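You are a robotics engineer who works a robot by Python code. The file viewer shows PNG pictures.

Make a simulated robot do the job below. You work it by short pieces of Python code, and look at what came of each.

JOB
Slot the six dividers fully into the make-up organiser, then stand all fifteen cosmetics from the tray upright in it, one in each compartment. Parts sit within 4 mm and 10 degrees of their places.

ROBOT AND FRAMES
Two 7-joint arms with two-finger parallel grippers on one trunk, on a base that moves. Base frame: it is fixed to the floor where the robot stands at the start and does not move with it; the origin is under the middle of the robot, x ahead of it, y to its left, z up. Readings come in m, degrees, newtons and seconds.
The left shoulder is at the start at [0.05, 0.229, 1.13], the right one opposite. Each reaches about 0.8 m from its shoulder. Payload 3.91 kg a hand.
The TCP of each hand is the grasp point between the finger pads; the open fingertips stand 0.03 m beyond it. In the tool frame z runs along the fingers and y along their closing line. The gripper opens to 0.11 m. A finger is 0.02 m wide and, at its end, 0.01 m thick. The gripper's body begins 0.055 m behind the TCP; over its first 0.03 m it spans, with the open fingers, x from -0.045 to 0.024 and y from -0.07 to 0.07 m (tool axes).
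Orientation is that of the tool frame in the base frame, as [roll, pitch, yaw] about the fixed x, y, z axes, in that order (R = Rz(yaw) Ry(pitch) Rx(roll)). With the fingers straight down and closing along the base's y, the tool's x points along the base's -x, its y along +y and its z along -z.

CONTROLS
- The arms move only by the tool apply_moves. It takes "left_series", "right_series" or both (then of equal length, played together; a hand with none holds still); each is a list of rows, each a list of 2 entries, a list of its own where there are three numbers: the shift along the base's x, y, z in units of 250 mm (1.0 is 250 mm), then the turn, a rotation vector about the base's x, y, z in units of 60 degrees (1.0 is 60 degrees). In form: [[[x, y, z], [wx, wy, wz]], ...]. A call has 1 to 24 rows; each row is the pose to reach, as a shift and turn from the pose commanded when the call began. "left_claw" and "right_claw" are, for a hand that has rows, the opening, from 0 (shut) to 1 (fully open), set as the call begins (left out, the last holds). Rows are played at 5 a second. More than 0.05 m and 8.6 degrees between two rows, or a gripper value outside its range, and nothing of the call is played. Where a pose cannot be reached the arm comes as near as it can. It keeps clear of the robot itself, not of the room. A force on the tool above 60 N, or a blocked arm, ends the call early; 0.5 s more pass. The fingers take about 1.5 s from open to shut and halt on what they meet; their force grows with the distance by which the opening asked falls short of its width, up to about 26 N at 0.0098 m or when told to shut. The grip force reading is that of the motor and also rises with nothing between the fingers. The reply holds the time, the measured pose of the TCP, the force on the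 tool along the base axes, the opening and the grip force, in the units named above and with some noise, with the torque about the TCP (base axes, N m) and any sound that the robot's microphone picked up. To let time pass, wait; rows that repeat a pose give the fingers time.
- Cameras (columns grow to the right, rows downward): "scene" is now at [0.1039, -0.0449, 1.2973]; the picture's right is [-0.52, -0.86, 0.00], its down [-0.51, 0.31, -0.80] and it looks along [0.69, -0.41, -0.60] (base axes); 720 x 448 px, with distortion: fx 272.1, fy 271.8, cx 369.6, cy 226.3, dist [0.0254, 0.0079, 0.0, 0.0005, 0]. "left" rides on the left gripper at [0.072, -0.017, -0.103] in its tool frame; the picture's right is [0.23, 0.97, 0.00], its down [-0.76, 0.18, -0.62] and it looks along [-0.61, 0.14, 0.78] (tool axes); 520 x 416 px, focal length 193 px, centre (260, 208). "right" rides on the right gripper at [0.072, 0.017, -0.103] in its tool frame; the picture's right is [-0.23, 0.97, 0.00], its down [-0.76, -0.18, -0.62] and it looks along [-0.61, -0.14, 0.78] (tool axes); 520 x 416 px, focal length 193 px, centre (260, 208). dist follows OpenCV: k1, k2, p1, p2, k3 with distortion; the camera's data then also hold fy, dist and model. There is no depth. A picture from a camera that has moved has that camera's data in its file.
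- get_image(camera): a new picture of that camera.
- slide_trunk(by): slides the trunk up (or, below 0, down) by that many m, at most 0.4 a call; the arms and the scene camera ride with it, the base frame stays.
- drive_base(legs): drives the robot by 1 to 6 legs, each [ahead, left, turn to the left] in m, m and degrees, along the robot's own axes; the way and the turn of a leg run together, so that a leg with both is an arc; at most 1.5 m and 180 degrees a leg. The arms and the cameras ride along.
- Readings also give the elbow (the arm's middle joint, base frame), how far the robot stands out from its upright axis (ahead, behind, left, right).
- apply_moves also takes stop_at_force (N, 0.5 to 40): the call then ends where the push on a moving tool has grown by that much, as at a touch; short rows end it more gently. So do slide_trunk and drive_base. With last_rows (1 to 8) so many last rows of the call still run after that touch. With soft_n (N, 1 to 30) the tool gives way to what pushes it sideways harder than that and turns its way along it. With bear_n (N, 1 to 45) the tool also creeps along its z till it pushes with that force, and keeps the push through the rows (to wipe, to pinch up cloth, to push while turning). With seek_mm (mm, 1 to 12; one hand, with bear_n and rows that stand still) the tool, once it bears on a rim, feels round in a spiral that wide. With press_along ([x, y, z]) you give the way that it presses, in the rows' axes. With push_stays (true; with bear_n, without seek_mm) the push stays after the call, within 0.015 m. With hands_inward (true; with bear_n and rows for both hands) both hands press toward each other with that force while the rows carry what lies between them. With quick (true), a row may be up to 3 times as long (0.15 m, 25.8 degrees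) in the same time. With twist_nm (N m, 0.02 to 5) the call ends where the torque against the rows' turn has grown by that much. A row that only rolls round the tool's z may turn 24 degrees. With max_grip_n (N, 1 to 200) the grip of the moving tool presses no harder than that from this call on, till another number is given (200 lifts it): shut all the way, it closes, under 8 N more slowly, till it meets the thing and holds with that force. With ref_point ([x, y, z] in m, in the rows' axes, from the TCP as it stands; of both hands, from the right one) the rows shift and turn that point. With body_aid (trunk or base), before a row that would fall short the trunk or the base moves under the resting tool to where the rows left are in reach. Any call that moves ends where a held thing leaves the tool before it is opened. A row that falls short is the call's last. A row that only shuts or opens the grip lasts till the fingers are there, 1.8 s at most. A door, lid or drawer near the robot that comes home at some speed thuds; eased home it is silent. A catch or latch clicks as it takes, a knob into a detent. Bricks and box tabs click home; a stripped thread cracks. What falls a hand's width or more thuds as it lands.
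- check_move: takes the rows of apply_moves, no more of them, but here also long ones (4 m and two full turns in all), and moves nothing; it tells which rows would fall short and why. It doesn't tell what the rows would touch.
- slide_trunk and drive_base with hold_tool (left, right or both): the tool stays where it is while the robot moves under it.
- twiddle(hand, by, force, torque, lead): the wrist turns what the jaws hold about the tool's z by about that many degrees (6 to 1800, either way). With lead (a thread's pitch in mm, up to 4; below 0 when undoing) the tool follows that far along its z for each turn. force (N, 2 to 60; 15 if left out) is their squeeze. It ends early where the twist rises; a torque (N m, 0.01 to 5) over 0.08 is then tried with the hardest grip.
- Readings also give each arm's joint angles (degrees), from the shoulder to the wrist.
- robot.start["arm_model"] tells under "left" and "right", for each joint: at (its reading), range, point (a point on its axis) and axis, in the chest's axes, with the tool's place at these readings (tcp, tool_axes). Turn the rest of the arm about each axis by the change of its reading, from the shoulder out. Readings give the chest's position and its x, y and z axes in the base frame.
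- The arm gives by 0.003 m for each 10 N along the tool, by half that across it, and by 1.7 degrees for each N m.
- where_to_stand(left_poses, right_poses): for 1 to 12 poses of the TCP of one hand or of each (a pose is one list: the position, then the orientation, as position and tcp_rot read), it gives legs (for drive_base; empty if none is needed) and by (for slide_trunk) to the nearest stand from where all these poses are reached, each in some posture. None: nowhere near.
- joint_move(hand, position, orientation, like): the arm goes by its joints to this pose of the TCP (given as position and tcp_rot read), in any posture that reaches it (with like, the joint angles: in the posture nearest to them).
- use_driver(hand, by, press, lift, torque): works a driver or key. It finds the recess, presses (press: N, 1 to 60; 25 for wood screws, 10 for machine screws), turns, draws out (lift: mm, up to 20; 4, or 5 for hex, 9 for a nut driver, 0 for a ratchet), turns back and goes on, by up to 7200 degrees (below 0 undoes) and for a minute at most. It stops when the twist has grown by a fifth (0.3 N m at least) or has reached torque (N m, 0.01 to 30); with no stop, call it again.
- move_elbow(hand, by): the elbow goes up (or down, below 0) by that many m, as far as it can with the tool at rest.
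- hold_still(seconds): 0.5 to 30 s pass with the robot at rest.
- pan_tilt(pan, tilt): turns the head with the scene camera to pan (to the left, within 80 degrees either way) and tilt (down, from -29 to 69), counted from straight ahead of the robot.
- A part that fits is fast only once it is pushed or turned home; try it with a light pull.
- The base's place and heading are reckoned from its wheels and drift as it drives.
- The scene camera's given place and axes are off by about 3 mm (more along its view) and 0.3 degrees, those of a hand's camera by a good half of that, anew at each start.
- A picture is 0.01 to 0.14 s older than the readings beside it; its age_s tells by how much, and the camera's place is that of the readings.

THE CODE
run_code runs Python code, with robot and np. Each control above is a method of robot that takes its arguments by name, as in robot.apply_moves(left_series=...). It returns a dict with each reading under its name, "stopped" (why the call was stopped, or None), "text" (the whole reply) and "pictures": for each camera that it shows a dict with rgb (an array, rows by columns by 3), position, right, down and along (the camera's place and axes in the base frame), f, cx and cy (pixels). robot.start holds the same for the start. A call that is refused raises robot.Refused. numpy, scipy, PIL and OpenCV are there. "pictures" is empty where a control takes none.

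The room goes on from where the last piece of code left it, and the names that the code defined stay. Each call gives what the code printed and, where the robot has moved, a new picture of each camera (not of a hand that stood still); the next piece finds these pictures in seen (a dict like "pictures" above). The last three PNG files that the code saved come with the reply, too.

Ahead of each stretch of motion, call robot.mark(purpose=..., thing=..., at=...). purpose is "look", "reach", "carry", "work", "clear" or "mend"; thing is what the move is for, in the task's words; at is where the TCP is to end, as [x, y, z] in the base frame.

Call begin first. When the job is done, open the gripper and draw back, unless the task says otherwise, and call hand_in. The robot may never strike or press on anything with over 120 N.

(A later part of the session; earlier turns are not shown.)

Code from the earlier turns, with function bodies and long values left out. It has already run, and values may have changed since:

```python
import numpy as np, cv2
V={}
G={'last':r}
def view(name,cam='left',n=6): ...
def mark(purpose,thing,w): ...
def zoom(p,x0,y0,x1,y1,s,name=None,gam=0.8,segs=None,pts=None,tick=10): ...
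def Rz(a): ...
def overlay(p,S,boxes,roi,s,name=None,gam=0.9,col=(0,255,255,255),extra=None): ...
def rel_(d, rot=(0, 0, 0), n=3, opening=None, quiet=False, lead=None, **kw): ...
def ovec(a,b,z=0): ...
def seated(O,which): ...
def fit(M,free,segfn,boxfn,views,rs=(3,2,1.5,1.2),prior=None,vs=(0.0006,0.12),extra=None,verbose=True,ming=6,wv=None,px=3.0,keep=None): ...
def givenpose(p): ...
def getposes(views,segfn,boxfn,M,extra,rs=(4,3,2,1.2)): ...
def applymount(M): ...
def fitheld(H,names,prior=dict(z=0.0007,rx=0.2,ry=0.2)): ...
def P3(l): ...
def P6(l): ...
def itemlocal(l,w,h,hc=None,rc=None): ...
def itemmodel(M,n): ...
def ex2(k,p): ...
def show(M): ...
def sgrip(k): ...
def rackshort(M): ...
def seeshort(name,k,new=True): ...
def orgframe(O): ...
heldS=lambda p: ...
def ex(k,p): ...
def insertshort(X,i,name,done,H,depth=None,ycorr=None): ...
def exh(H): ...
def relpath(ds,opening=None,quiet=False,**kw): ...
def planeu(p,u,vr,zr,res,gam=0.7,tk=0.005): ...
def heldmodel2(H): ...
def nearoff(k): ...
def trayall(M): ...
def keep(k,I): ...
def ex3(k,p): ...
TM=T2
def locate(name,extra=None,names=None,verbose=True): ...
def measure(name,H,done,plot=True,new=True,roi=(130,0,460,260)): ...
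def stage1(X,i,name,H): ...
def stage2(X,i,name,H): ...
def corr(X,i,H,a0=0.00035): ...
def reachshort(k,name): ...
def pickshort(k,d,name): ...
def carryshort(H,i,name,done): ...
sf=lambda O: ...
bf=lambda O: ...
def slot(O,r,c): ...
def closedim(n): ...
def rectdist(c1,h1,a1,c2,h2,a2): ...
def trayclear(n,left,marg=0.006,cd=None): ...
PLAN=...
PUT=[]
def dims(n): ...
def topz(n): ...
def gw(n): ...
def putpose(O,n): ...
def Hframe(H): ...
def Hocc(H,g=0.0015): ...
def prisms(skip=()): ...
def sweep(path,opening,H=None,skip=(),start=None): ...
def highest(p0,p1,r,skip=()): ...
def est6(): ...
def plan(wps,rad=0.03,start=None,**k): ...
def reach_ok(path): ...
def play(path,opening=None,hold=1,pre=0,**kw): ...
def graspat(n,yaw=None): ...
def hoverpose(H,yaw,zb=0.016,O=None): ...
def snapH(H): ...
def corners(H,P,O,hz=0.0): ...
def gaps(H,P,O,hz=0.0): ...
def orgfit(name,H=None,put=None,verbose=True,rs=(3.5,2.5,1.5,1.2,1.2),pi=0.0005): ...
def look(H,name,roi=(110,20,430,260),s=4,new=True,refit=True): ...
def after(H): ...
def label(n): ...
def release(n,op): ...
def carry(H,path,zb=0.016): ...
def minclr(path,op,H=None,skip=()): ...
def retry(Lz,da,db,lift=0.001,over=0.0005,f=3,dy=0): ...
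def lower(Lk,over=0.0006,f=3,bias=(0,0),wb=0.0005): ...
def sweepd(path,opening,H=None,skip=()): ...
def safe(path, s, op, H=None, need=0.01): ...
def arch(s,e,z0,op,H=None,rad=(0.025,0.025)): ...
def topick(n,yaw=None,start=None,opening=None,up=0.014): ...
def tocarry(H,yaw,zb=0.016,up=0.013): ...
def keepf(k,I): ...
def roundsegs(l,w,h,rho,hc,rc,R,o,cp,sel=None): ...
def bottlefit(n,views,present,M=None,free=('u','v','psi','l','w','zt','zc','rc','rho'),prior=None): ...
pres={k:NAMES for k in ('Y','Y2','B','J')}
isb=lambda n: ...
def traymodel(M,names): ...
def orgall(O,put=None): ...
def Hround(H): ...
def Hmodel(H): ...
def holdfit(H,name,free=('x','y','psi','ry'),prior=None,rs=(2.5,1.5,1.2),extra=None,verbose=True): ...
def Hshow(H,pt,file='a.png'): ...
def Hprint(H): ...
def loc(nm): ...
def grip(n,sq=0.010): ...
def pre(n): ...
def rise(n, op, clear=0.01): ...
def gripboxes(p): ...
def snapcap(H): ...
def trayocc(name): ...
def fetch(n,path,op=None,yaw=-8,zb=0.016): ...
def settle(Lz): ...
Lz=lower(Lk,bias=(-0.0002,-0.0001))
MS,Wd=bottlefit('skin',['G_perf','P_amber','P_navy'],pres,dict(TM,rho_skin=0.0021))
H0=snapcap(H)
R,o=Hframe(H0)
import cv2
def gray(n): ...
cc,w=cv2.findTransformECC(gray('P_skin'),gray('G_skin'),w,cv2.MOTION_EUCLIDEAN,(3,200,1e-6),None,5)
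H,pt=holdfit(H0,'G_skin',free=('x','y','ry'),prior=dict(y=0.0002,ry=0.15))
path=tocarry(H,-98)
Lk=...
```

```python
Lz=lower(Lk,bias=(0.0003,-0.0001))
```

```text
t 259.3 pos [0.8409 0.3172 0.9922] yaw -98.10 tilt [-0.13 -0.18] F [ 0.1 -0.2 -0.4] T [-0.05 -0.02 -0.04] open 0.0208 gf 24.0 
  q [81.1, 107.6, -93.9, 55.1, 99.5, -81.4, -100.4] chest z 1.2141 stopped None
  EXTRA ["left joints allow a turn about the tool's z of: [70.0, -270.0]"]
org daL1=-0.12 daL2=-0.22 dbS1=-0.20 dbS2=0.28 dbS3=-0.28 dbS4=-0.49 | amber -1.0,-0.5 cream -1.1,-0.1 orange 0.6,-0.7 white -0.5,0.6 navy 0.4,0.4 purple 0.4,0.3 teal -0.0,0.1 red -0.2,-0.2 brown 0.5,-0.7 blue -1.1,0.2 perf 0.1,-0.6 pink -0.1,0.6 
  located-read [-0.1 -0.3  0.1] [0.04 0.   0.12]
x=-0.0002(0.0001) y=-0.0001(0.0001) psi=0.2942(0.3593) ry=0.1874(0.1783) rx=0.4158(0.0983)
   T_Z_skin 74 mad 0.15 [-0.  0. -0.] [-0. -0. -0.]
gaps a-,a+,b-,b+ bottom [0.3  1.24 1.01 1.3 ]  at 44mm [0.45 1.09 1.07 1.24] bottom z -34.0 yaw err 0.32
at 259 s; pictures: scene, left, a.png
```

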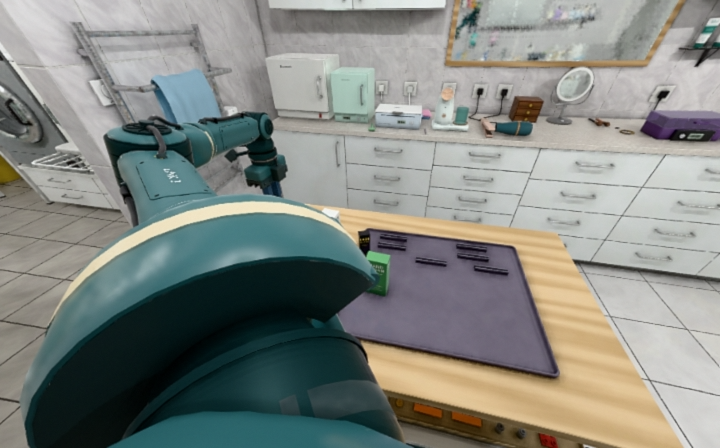

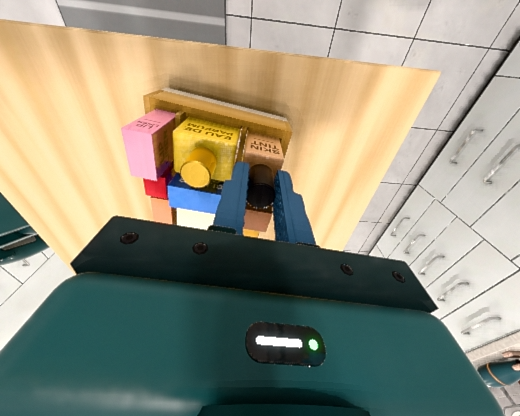

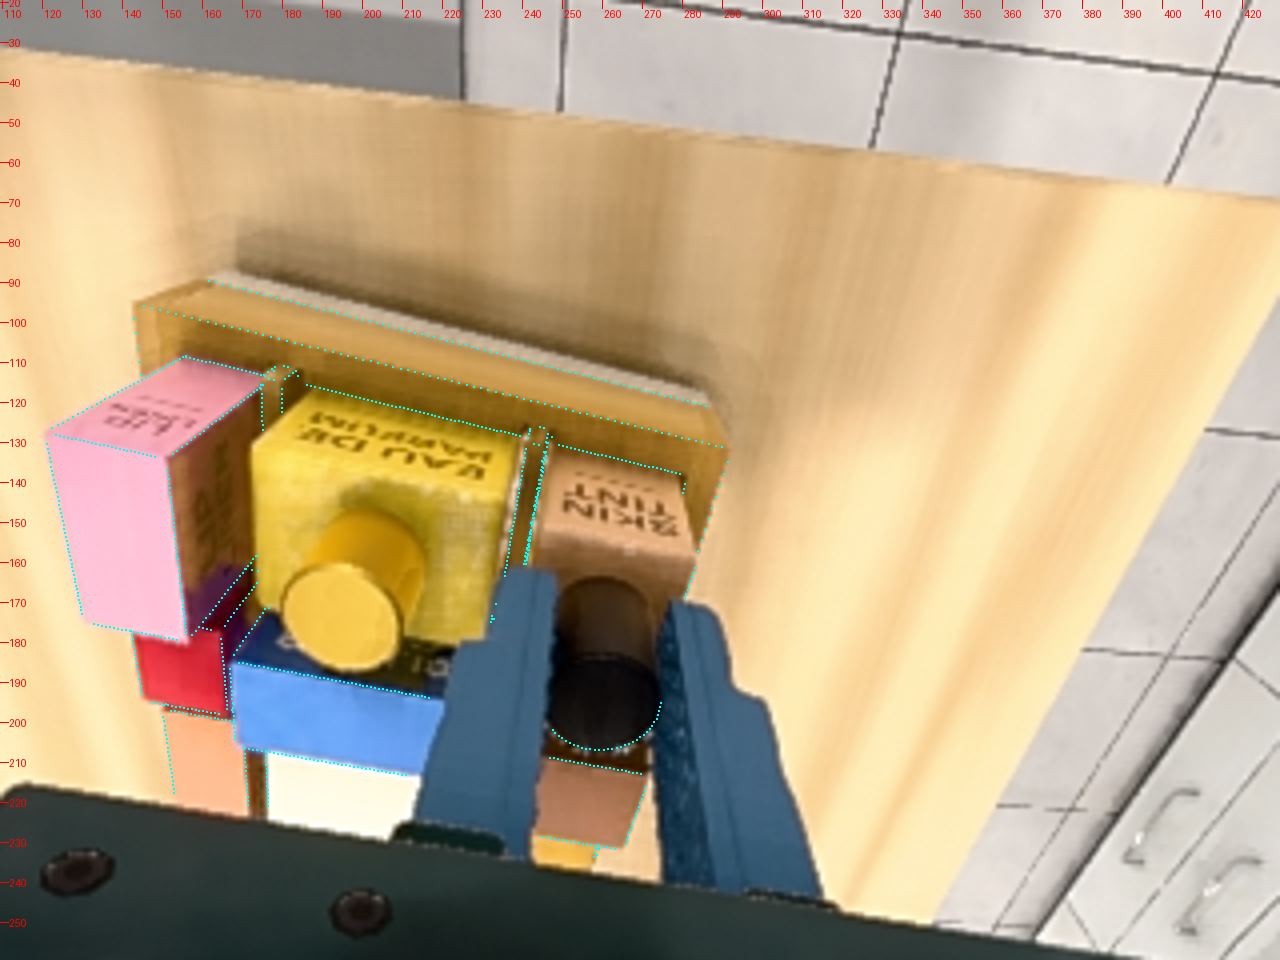

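```python
settle(Lz)
path,op=topick('green',yaw=TM['psi_green']-180); t=reach_ok(path); print(t)
if 'every row' in t:
    release('skin',op); H,path=fetch('green',path,yaw=-8); Hprint(H); print(G['last']['left_gripper_force'])
    if H and G['ok'] and G['last']['left_gripper_force']>15: Lk=carry(H,path); print(Lk['da'],Lk['db']); Hprint(Lk['H'])
```

```text
z 1.034 12 rows [('fing', 'green', 5.9), ('fing2', 'green', 6.0), ('fing', 'perfcap', 6.4), ('fing', 'skin', 7.8), ('fing', 'skincap', 8.3), ('fing2', 'skincap', 9.6)]  []
every row is in reach
t 259.8 pos [0.8407 0.3171 0.9909] yaw -98.10 tilt [-0.13 -0.18] F [-0.6  0.2 -0.2] T [-0.    0.01 -0.02] open 0.0394 gf 0.0 
  q [81.1, 107.5, -94.1, 55.2, 99.6, -81.2, -100.4] chest z 1.2141 stopped None
  EXTRA ["left joints allow a turn about the tool's z of: [70.0, -270.0]"]
read-aim [0.3 0.9 0.4]
t 262.7 pos [ 0.6789 -0.0043  0.9723] yaw -95.60 tilt [ 0.1  -0.01] F [-0.1 -0.6 -0.4] T [ 0.    0.02 -0.02] open 0.0394 gf 0.1 
  q [68.8, 102.9, -80.9, 123.0, 87.6, -77.7, -23.9] chest z 1.2043 stopped None
  EXTRA ["left joints allow a turn about the tool's z of: [140.0, -190.0]"]
zf=0.8652(0.0000)
   P_green 261 mad 0.16 [-1.  -0.4 -0.8] [-0.05 -0.08  0.02]
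tcp-aim [-0.5  0.4 -0.3]
t 263.5 pos [ 0.6788 -0.0044  0.9722] yaw -95.70 tilt [ 0.1  -0.01] F [0.4 0.2 0.7] T [ 0.   -0.01  0.03] open 0.0271 gf 24.5 
  q [68.8, 102.9, -80.9, 123.0, 87.6, -77.7, -24.0] chest z 1.2043 stopped None
  EXTRA ["left joints allow a turn about the tool's z of: [140.0, -190.0]"]
u_green=0.6777(0.0002) v_green=-0.0051(0.0002) psi_green=84.3207(0.2606)
   G_green 230 mad 0.17 [-0.6 -0.3 -0.6] [-0.03  0.07  0.02]
x=-0.0004(0.0001) y=0.0000(0.0000) psi=-0.0289(0.1282) ry=0.2924(0.0729) rx=-0.1030(0.0582)
   T_G_green 201 mad 0.16 [ 0. -0. -0.] [ 0. -0.  0.]
in hand: bottom [ -0.43  -0.14 106.43] top [-0.85 -0.47 -0.34] x-axis -0.03
tcp [ 0.6782 -0.0048  0.9716] est [ 0.6786 -0.0052  0.9719]
x=-0.0000(0.0001) y=-0.0000(0.0000) ry=0.0386(0.0712)
   T_G_green 202 mad 0.19 [ 0.  0. -0.] [ 0. -0. -0.]
green hover [ 0.7759  0.1978  1.0355 -8.1    -0.013  -0.0913]
z 1.105 17 rows [('item', 'org', 5.9), ('item', 'navy', 6.0), ('item', 'cream', 6.1), ('item', 'teal', 6.2), ('item', 'white', 7.7), ('item', 'amber', 7.7)]  []
every row is in reach
in hand: bottom [ -0.38  -0.36 106.43] top [-0.87 -0.36 -0.34] x-axis -0.0
24.5
read-aim [-0.6  0.9 -0.5]
t 267.4 pos [0.7753 0.1987 1.035 ] yaw -7.90 tilt [-0.2   0.03] F [ 0.6 -0.1  0.2] T [ 0.04 -0.02  0.02] open 0.0271 gf 24.8 
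  q [77.9, 118.1, -81.9, 93.4, 95.6, -86.9, 18.5] chest z 1.2088 stopped None
  EXTRA ["left joints allow a turn about the tool's z of: [190.0, -150.0]"]
org daL1=0.15 daL2=-0.56 dbS1=-0.17 dbS2=0.30 dbS3=-0.16 dbS4=-0.59 | amber -1.4,-0.5 cream -0.9,-0.1 orange 0.6,-0.2 white -0.0,0.9 navy 0.6,0.8 purple 0.3,0.6 teal -0.0,0.1 red -0.3,-0.1 brown 0.2,-0.7 blue -1.2,-0.2 perf 0.1,-0.6 pink 0.0,0.6 skin -0.3,-0.3 
  located-read [ 0.6 -0.3 -0.1] [ 0.03  0.06 -0.  ]
x=0.0002(0.0001) y=-0.0000(0.0001) psi=0.0106(0.0739) ry=-0.1493(0.0722)
   T_H_green 200 mad 0.29 [-0.  0. -0.] [ 0. -0. -0.]
gaps a-,a+,b-,b+ bottom [0.79 1.28 1.54 0.95]  at 44mm [0.87 1.2  1.77 0.72] bottom z 15.3 yaw err -0.19
0.00021040865128444216 -0.000388397736781438
in hand: bottom [ -0.46  -0.37 106.42] top [-0.6  -0.37 -0.34] x-axis 0.01
at 267 s; pictures: scene, left, b.png, a.png
```

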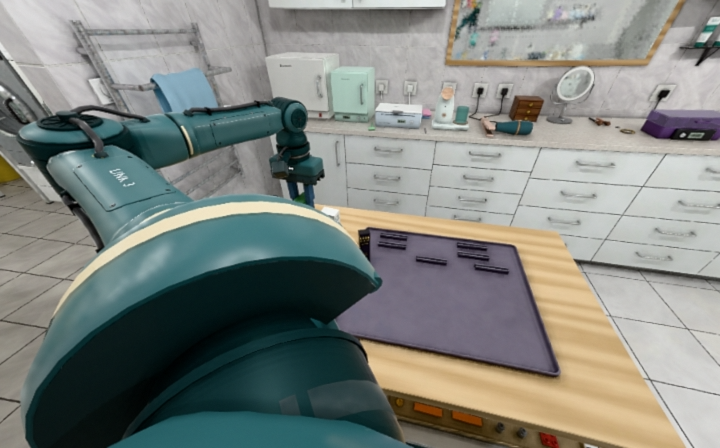

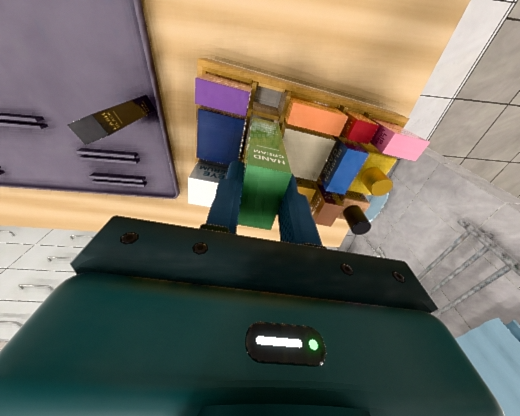

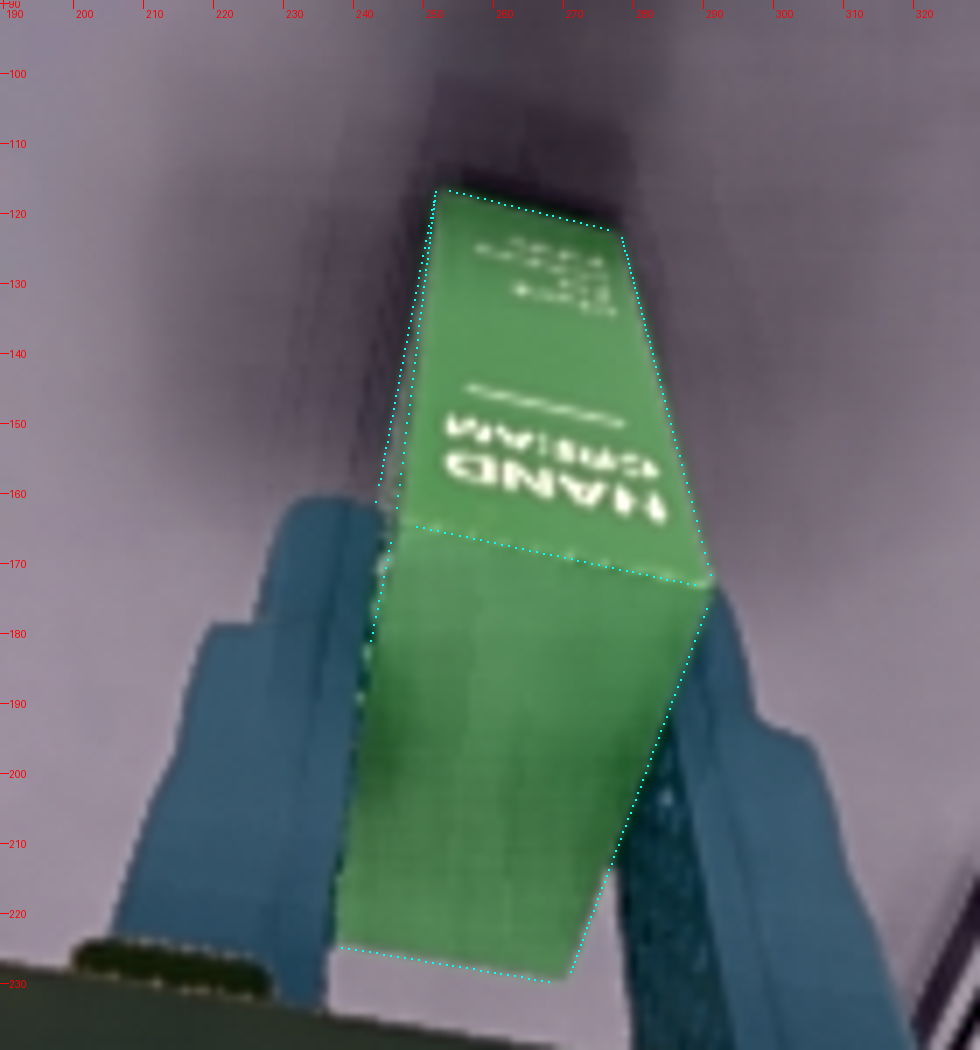

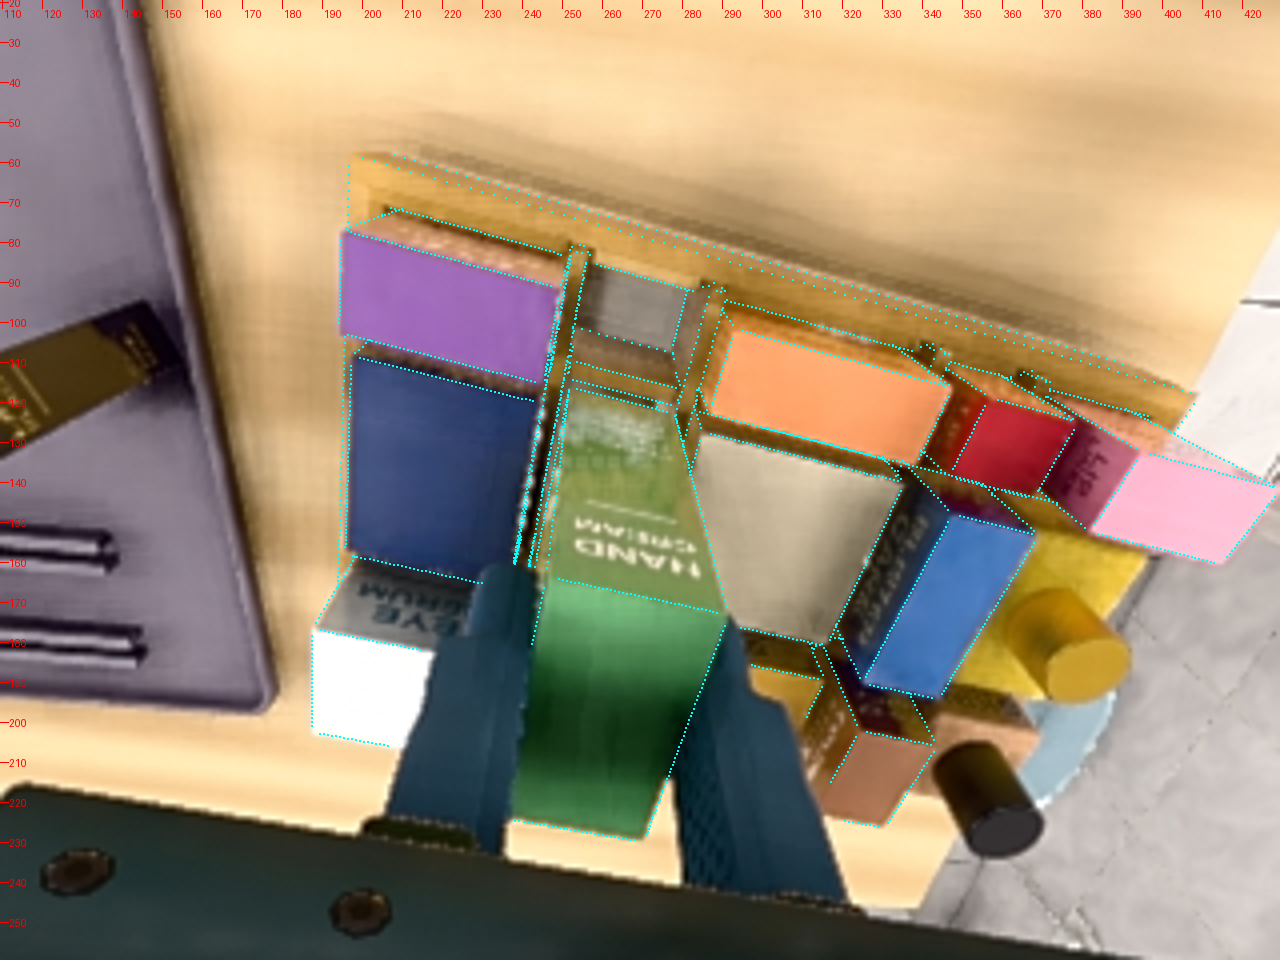

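```python
Lz=lower(Lk,bias=(-0.0001,0.0001))
```

```text
t 270.6 pos [0.7761 0.1977 0.986 ] yaw -8.00 tilt [-0.11 -0.09] F [ 0.5 -1.   0.3] T [ 0.04 -0.    0.  ] open 0.0271 gf 24.8 
  q [77.1, 116.9, -90.3, 93.0, 95.4, -77.8, 18.4] chest z 1.2088 stopped stopped in row 12 (left hand): the force on the tool changed by as much as was asked; the commanded pose now lies on the row's line, as far along as the tool got
  EXTRA ["left joints allow a turn about the tool's z of: [190.0, -150.0]", "stopped in row 12 (left hand): the force on the tool changed by as much as was asked; the commanded pose now lies on the row's line, as far along as the tool got"]
org daL1=0.06 daL2=-0.52 dbS1=0.03 dbS2=0.22 dbS3=-0.14 dbS4=-0.61 | amber -1.2,-0.5 cream -0.8,-0.1 orange 0.8,-0.1 white 0.0,1.1 navy 0.3,0.5 purple 0.1,0.4 teal -0.0,0.1 red -0.2,-0.2 brown 0.5,-0.6 blue -1.1,-0.3 perf 0.1,-0.6 pink 0.1,0.3 skin -0.3,-0.3 
  located-read [-0.1  0.5 -0.6] [0.02 0.1  0.01]
x=0.0002(0.0001) y=-0.0000(0.0001) psi=0.0565(0.0738) ry=-0.1269(0.1375)
   T_Z_green 155 mad 0.25 [-0.  0. -0.] [-0. -0. -0.]
gaps a-,a+,b-,b+ bottom [1.2  1.07 1.25 1.07]  at 44mm [1.25 1.02 1.42 0.9 ] bottom z -34.2 yaw err -0.06
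at 271 s; pictures: scene, left, a.png
```

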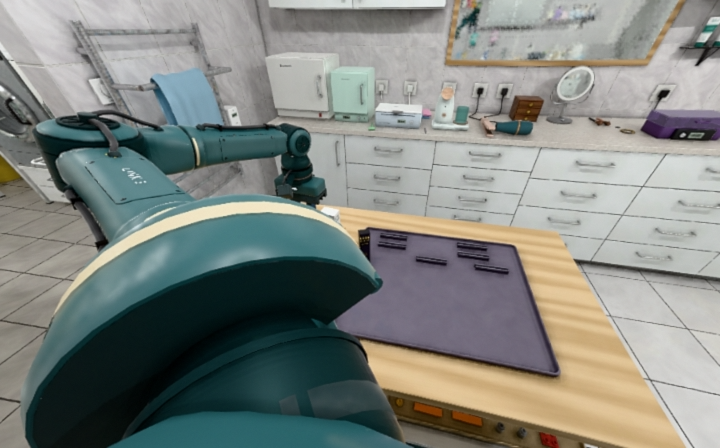

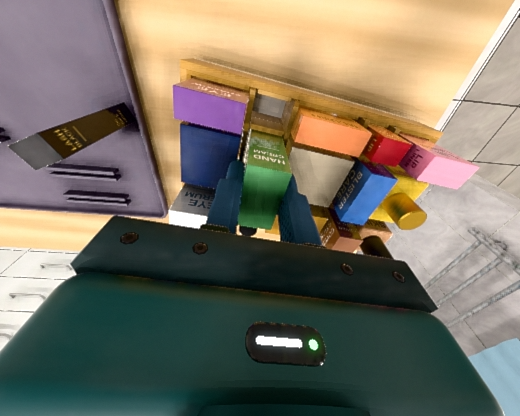

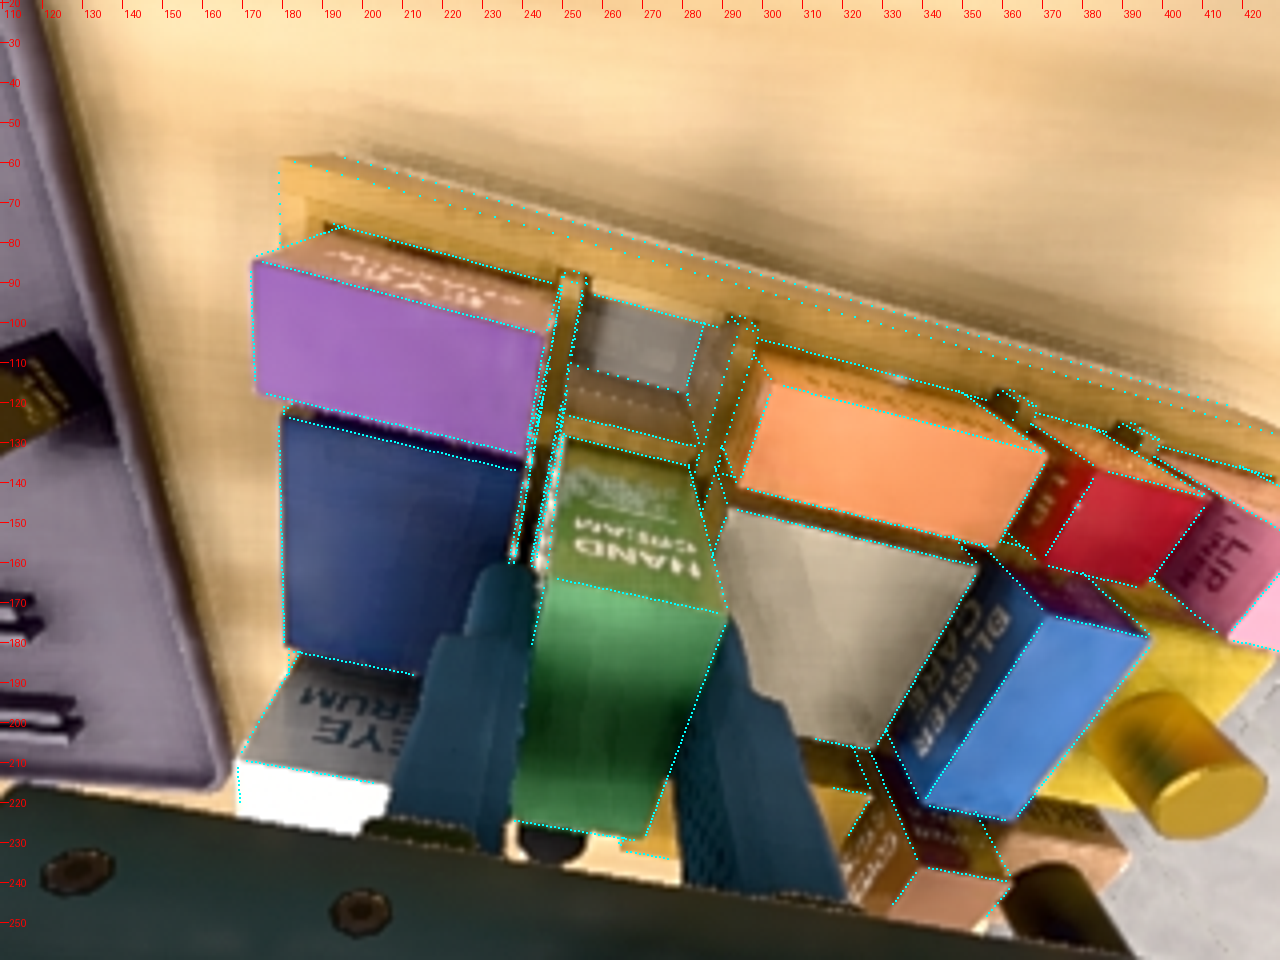

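```python
PLAN['black']=('f',2,'w','B',0.018,0)
settle(Lz)
path,op=topick('black'); t=reach_ok(path); print(t)
if 'every row' in t:
    release('green',op); H,path=fetch('black',path,yaw=-8); Hprint(H); print(G['last']['left_gripper_force'])
    if H and G['ok'] and G['last']['left_gripper_force']>15: Lk=carry(H,path); print(Lk['da'],Lk['db']); Hprint(Lk['H'])
```

```text
z 1.049 9 rows [('fing', 'green', 5.1), ('fing2', 'green', 5.5), ('fing', 'black', 6.0), ('fing', 'navy', 9.8), ('fing2', 'black', 10.8), ('fing', 'cream', 13.2)]  []
every row is in reach
t 271.2 pos [0.7761 0.1978 0.986 ] yaw -8.40 tilt [-0.11 -0.08] F [-0.1 -0.7  0.6] T [0.01 0.03 0.03] open 0.0401 gf 0.1 
  q [77.1, 116.9, -90.3, 93.0, 95.4, -77.8, 18.0] chest z 1.2088 stopped None
  EXTRA ["left joints allow a turn about the tool's z of: [190.0, -150.0]"]
read-aim [-0.4 -0.7  0.8]
t 273.4 pos [0.7651 0.0439 0.9767] yaw 23.70 tilt [0.18 0.08] F [ 0.4  0.3 -0.4] T [ 0.03  0.   -0.03] open 0.0401 gf 0.1 
  q [67.3, 101.9, -79.4, 103.2, 91.7, -77.8, 76.2] chest z 1.2089 stopped None
  EXTRA ["left joints allow a turn about the tool's z of: [240.0, -90.0]"]
zf=0.8652(0.0000)
   P_black 79 mad 0.21 [ 0.1 -0.2 -0.5] [ 0.03 -0.04 -0.  ]
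tcp-aim [-0.2 -0.8  0.3]
t 274.2 pos [0.7656 0.0438 0.9771] yaw 23.70 tilt [0.18 0.08] F [-0.4  0.9  0.7] T [0.   0.   0.03] open 0.0266 gf 22.0 
  q [67.3, 101.9, -79.3, 103.2, 91.8, -77.9, 76.1] chest z 1.2089 stopped None
  EXTRA ["left joints allow a turn about the tool's z of: [240.0, -90.0]"]
u_black=0.7658(0.0010) v_black=0.0443(0.0009) psi_black=-66.7608(0.6425)
   G_black 60 mad 0.11 [-0.1  0.1 -0.2] [-0.01 -0.03  0.  ]
x=-0.0000(0.0001) y=-0.0001(0.0001) psi=0.0264(0.1851) ry=0.0632(0.0940) rx=-0.1127(0.1333)
   T_G_black 128 mad 0.10 [ 0.  0. -0.] [ 0. -0. -0.]
in hand: bottom [ -0.24   0.02 111.79] top [-0.39  0.14 13.04] x-axis -89.51
tcp [0.7656 0.0439 0.977 ] est [0.7655 0.0446 0.9759]
x=0.0000(0.0001) y=0.0004(0.0001) ry=0.0074(0.0950)
   T_G_black 128 mad 0.16 [-0. -0. -0.] [ 0. -0.  0.]
black hover [ 0.7365  0.203   1.0408 -8.1    -0.0048 -0.0334]
z 1.130 11 rows [('item', 'orange', 5.8), ('item', 'org', 5.9), ('item', 'purple', 6.0), ('item', 'green', 6.0), ('item', 'cream', 8.2), ('item', 'navy', 8.9)]  []
every row is in reach
in hand: bottom [ -0.22   0.03 111.79] top [-0.39  0.03 13.04] x-axis -90.0
22.0
read-aim [-1.2  1.7 -1.1]
t 277.1 pos [0.7353 0.2048 1.0397] yaw -8.10 tilt [-0.21 -0.07] F [-0.2 -0.1 -0.2] T [-0.01 -0.03  0.01] open 0.0266 gf 22.4 
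  q [77.8, 125.2, -81.7, 102.2, 96.7, -86.7, 19.9] chest z 1.2072 stopped None
  EXTRA ["left joints allow a turn about the tool's z of: [190.0, -150.0]"]
org daL1=0.05 daL2=-0.55 dbS1=-0.21 dbS2=0.24 dbS3=-0.23 dbS4=-0.54 | amber -1.2,-0.6 cream -1.0,-0.0 orange 1.0,-0.1 white -0.1,0.9 navy -0.8,0.6 purple 0.6,0.4 teal -0.0,0.1 red -0.2,-0.1 brown 0.5,-0.8 blue -1.3,-0.3 perf 0.1,-0.6 pink -0.1,0.4 skin -0.3,-0.3 green 0.2,0.5 
  located-read [ 1.3 -0.6 -0.3] [-0.03  0.11 -0.04]
x=-0.0001(0.0001) y=0.0001(0.0001) psi=0.0037(0.0786) ry=0.1785(0.1016)
   T_H_black 125 mad 0.19 [ 0.  0. -0.] [-0. -0. -0.]
gaps a-,a+,b-,b+ bottom [0.67 1.3  1.93 0.7 ]  at 44mm [0.85 1.11 2.2  0.42] bottom z 14.4 yaw err 0.05
0.00024189542004981882 -0.0007258383761823792
in hand: bottom [ -0.04  -0.21 111.79] top [-0.5  -0.21 13.04] x-axis -90.0
at 277 s; pictures: scene, left, b.png, a.png
```

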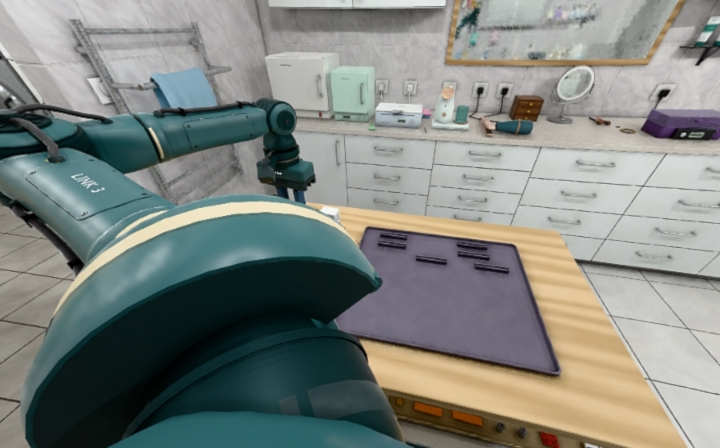

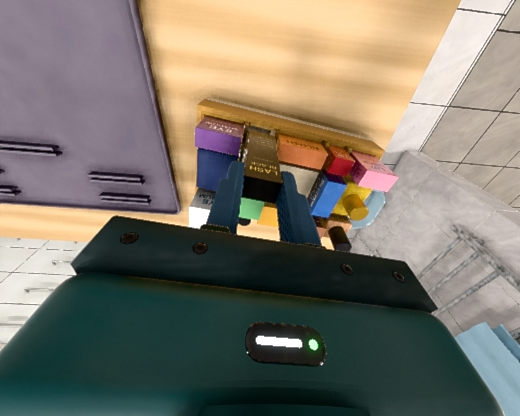

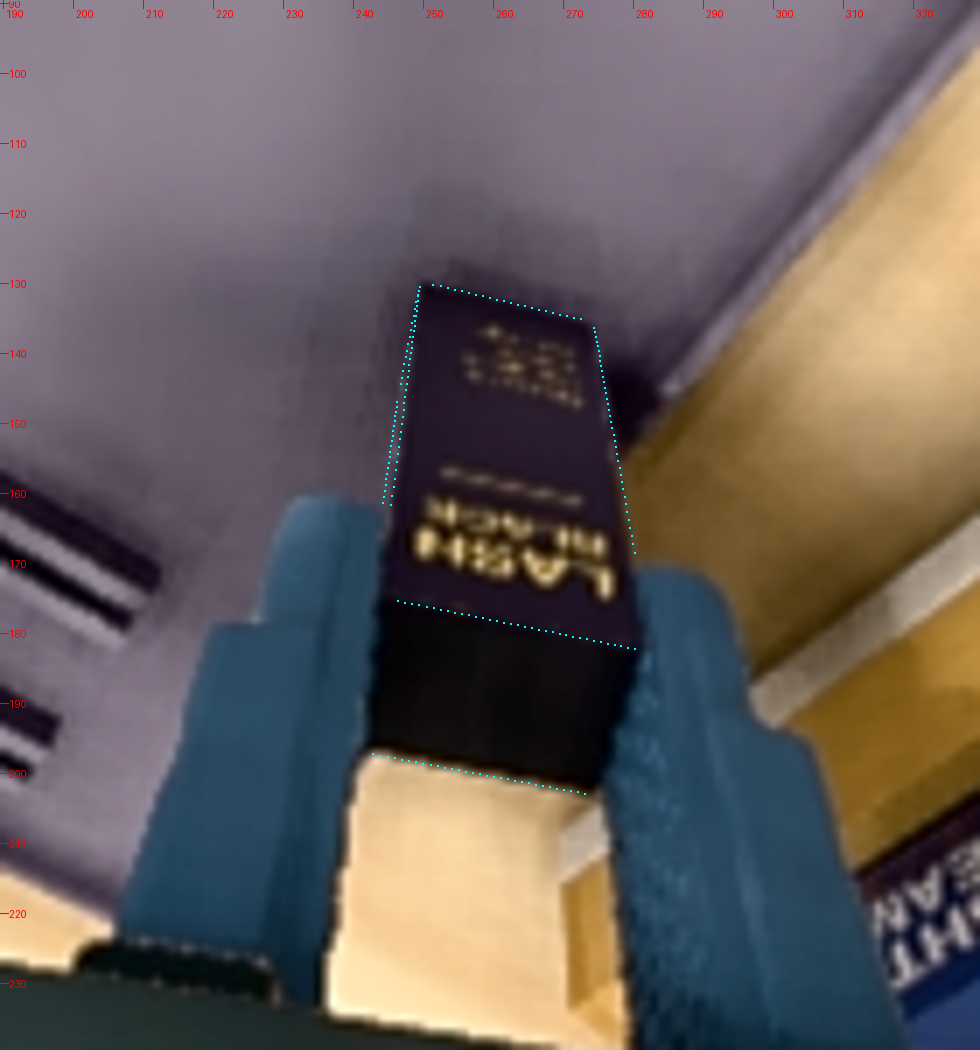

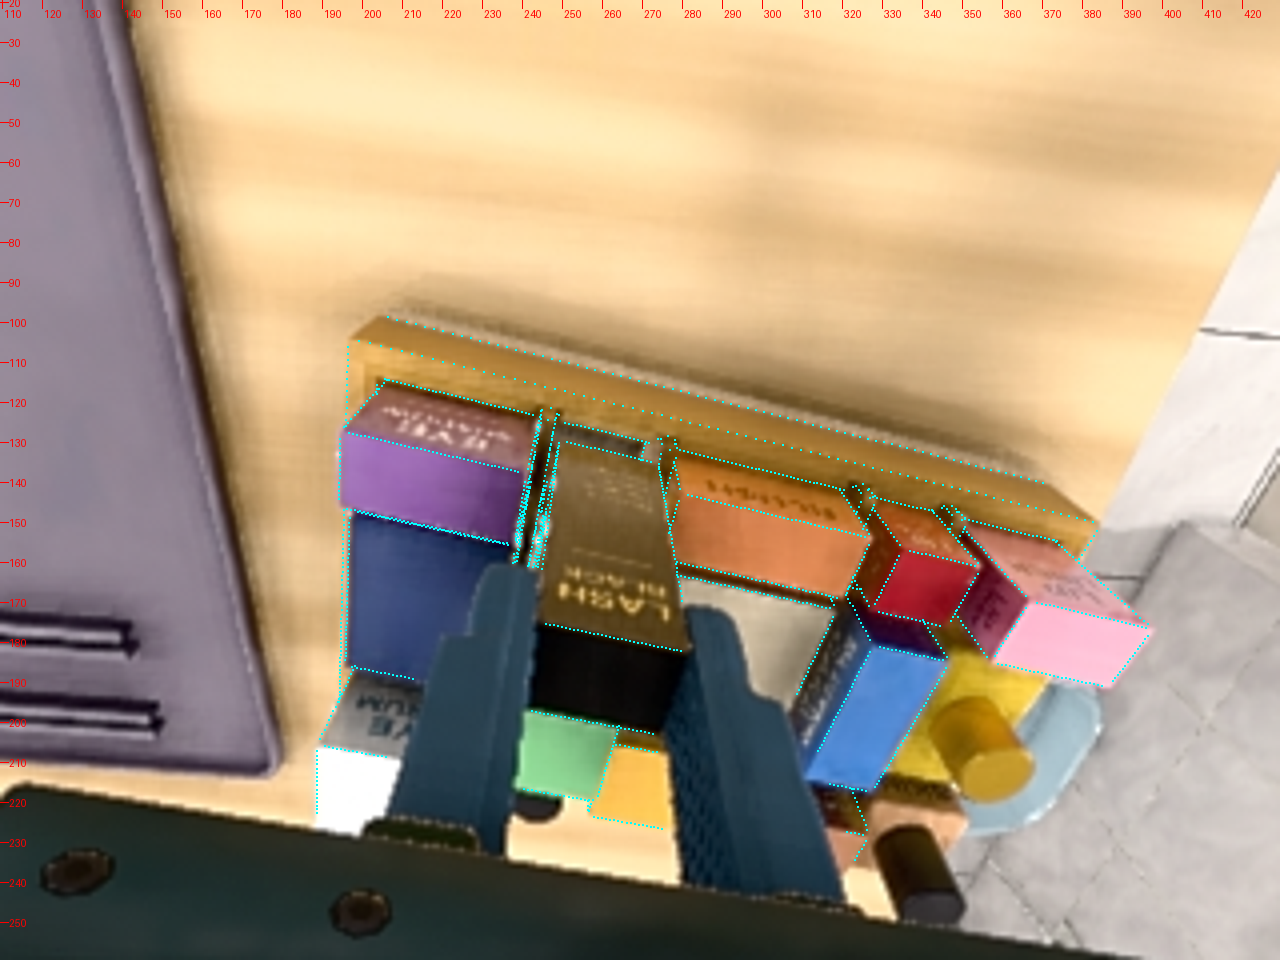

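```python
Lz=lower(Lk,bias=(-0.0001,0.00015))
```

```text
t 279.8 pos [0.7369 0.2014 0.9908] yaw -8.10 tilt [-0.2   0.03] F [ 0.8  0.  -0.8] T [-0.01  0.02 -0.03] open 0.0266 gf 22.2 
  q [77.7, 124.0, -90.3, 102.3, 94.8, -78.2, 20.4] chest z 1.2073 stopped None
  EXTRA ["left joints allow a turn about the tool's z of: [190.0, -150.0]"]
org daL1=0.07 daL2=-0.55 dbS1=-0.06 dbS2=0.22 dbS3=-0.19 dbS4=-0.55 | amber -1.2,-0.5 cream -1.0,-0.2 orange 0.9,-0.1 white -0.1,1.2 navy 0.2,0.8 purple 0.3,0.7 teal -0.0,0.1 red -0.3,-0.3 brown 0.5,-0.7 blue -1.3,-0.6 perf 0.1,-0.6 pink -0.1,0.1 skin -0.3,-0.3 green 0.4,0.3 
  located-read [-0.2  0.9 -0.5] [ 0.13  0.1  -0.08]
x=-0.0002(0.0001) y=0.0003(0.0001) psi=0.0166(0.0792) ry=0.1897(0.1888)
   T_Z_black 73 mad 0.14 [ 0. -0.  0.] [0. 0. 0.]
gaps a-,a+,b-,b+ bottom [0.84 1.12 0.23 2.2 ]  at 44mm [1.12 0.84 0.38 2.04] bottom z -34.7 yaw err 0.11
at 280 s; pictures: scene, left, a.png
```

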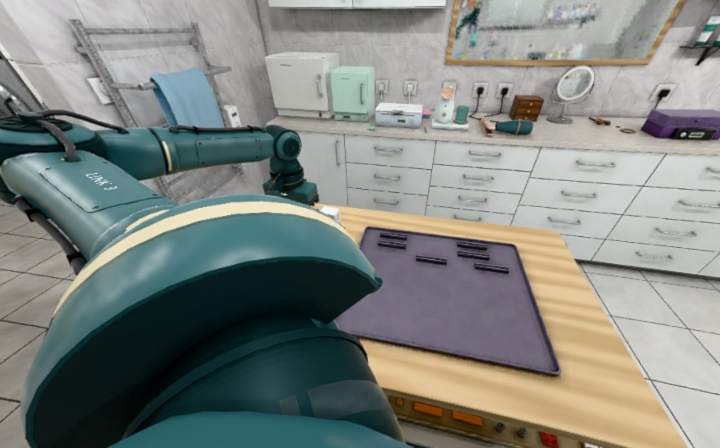

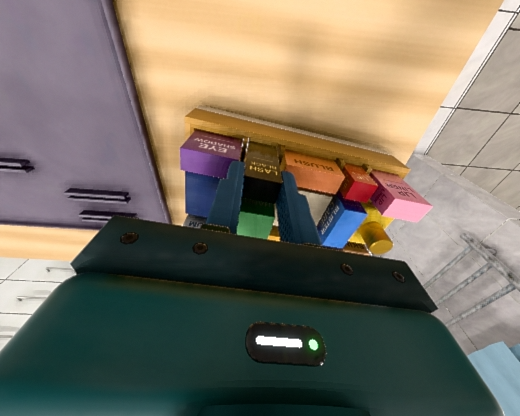

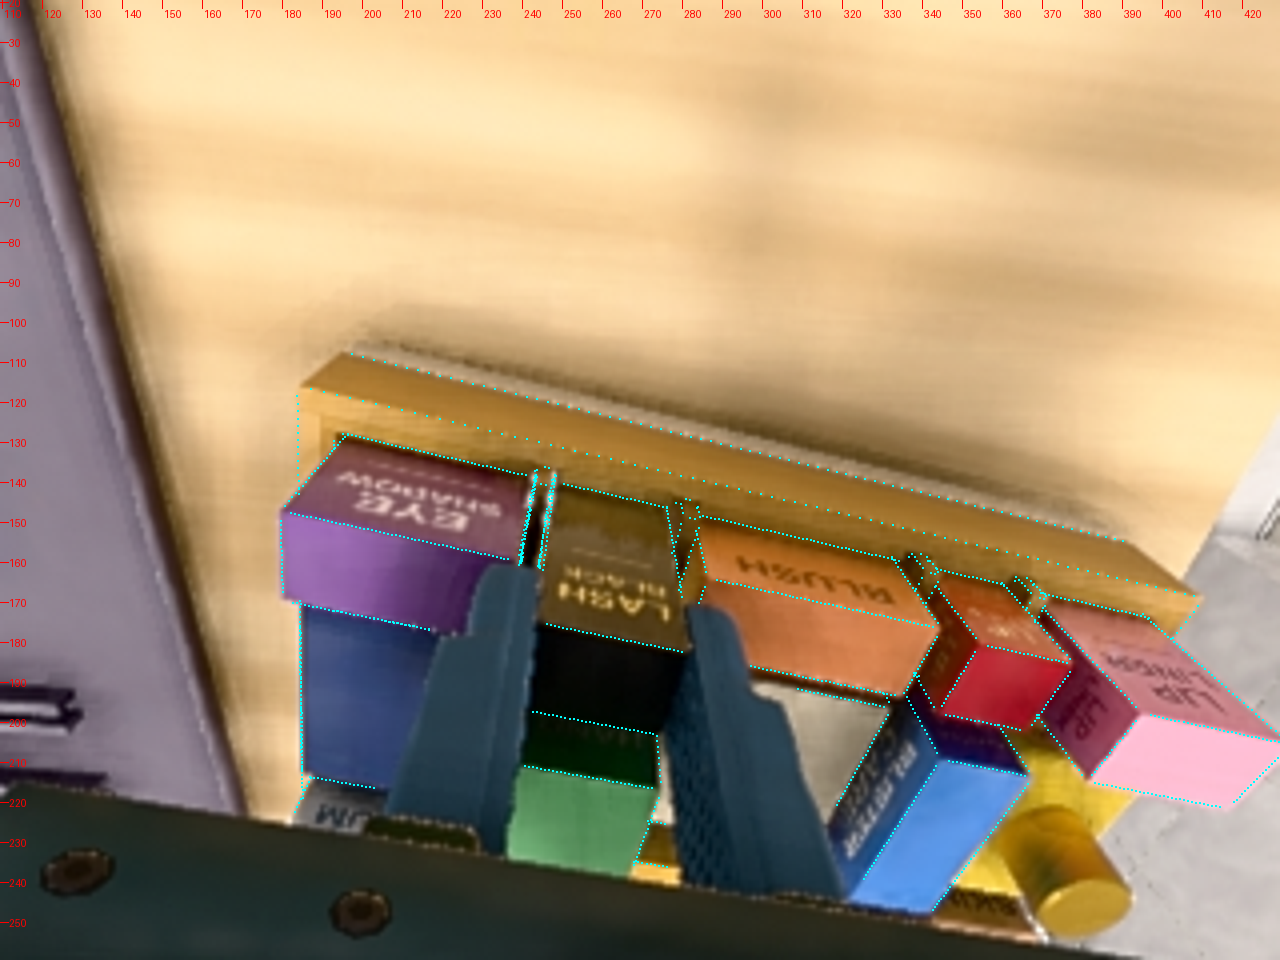

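```python
settle(Lz)
s=est6(); e=np.r_[0.725,0.225,1.135,-8,0,0]
path=plan([np.r_[s[:2],1.07,s[3:]],e],rad=0.03); cl=sweep(path,0.11,start=s); t=reach_ok(path); print(cl,t)
if 'every row' in t and cl[0][2]>2.5:
    mark('clear',label('black'),e); play(path,opening=0.11,pre=2)
    view('END',n=10); O,P=orgfit('END',None); S,B=orgall(O)
    for n in PUT:
        if isb(n):
            l,w,h,hc,rc=dims(n); s_,b_,ok=roundsegs(l,w,h,0.0021,hc,rc,*putpose(O,n),P['position']); S=np.r_[S,s_[ok][-12:]]
    overlay(P,S,orgall(O,[n for n in PUT if not isb(n)])[1]+gripboxes(P),(170,80,370,230),6,'a.png'); zoom(P,170,80,370,230,6,'b.png',0.9)
```

```text
[('fing', 'purple', 4.4), ('fing', 'navy', 15.6), ('fing', 'blue', 15.7), ('fing', 'orange', 16.6), ('fing', 'red', 18.4)] every row is in reach
read-aim [ 0.1 -0.5 -0.6]
t 282.8 pos [0.7251 0.2245 1.1344] yaw -7.80 tilt [ 0.18 -0.13] F [-0.6 -0.3 -0.3] T [-0.01  0.01 -0.01] open 0.11 gf 0.3 
  q [73.8, 128.2, -64.9, 98.8, 101.7, -100.3, 16.9] chest z 1.2093 stopped None
  EXTRA ["left joints allow a turn about the tool's z of: [190.0, -160.0]"]
org daL1=0.08 daL2=-0.55 dbS1=-0.26 dbS2=0.35 dbS3=-0.58 dbS4=-0.49 | amber -1.5,-0.3 cream -1.0,-0.2 orange 0.8,-0.3 white -0.2,1.1 navy 0.5,0.5 purple 0.6,0.6 teal -0.0,0.1 red -0.2,-0.3 brown 0.2,-0.5 blue -1.2,-0.2 perf 0.1,-0.6 pink -0.0,0.4 skin -0.3,-0.3 green 0.2,0.6 black 0.0,-1.1 
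  located-read [ 0.6  0.5 -0.3] [0.04 0.07 0.05]
at 283 s; pictures: scene, left, a.png, b.png
```

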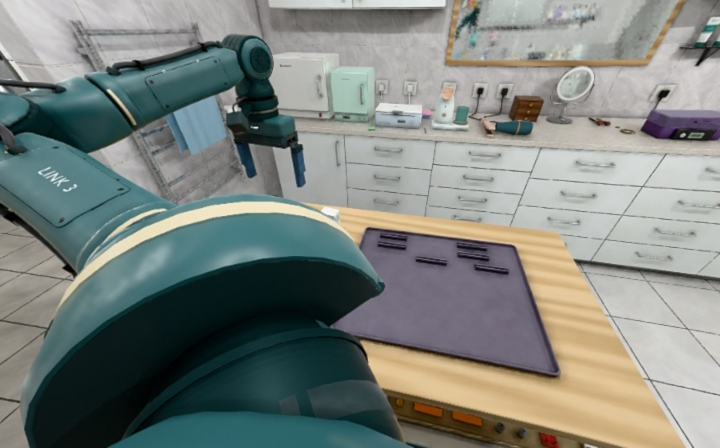

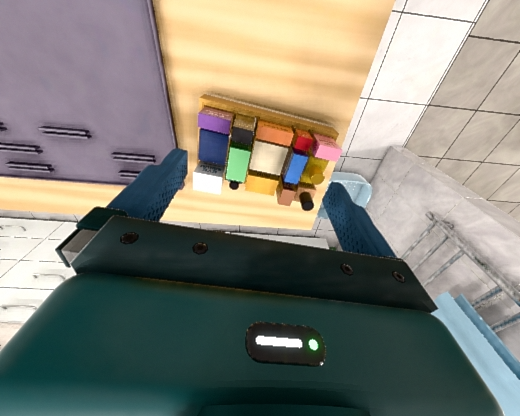

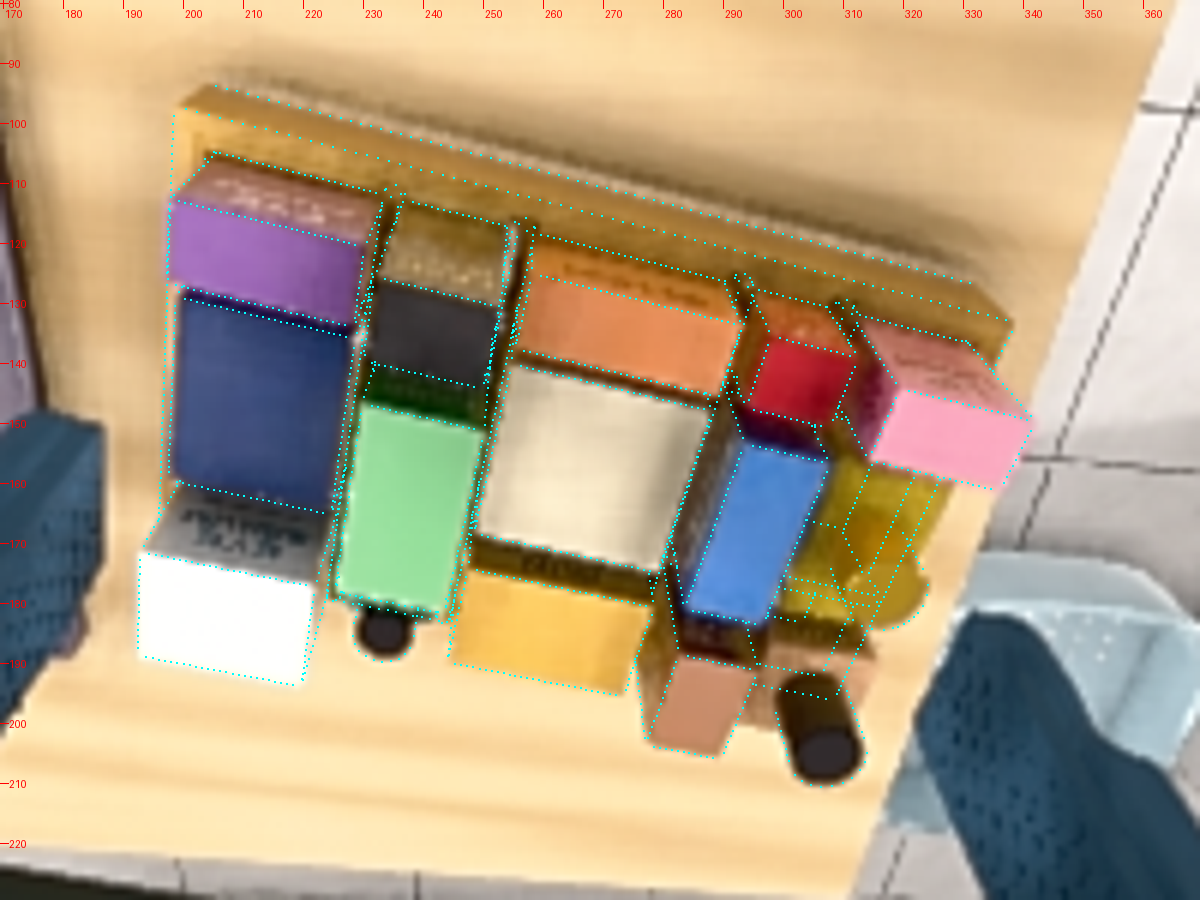

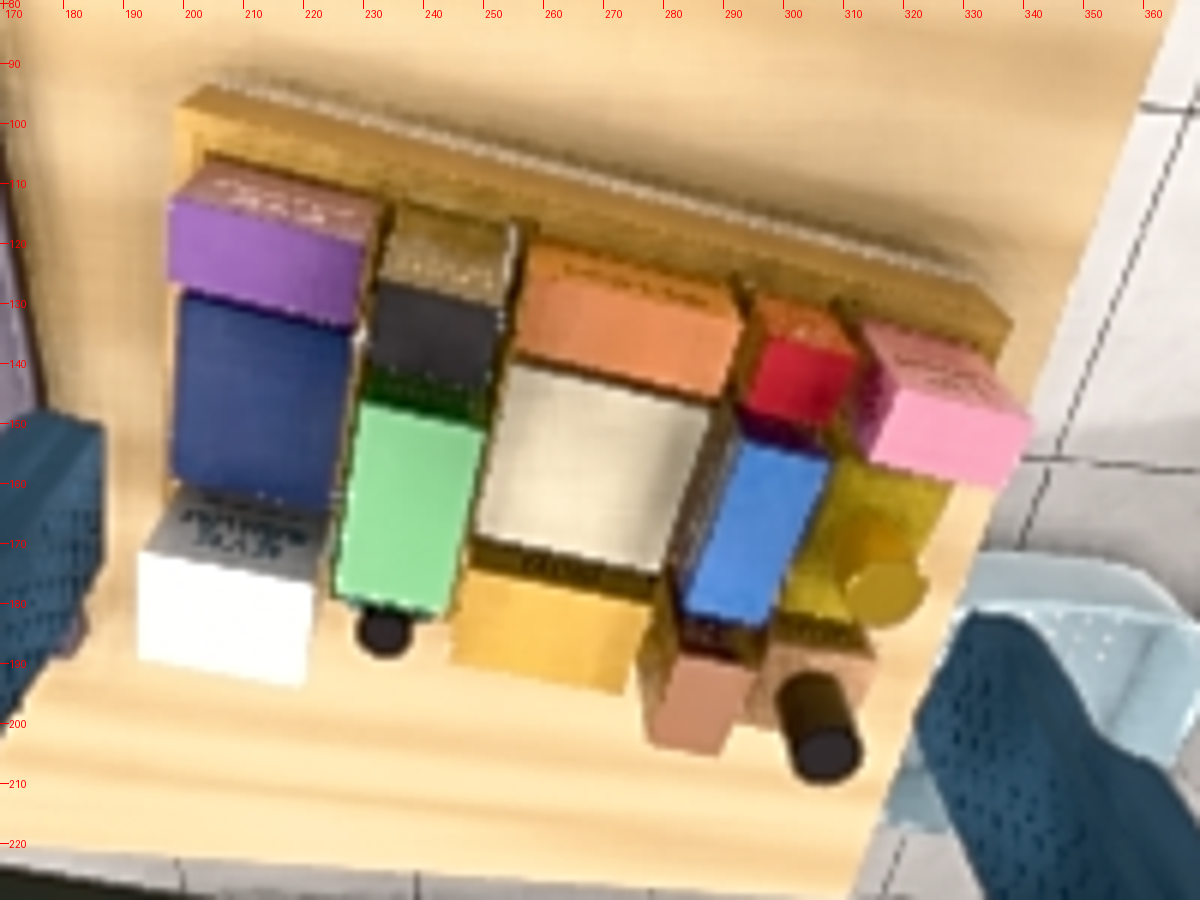

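Request:
hand_in()

```text
Handed in.
```

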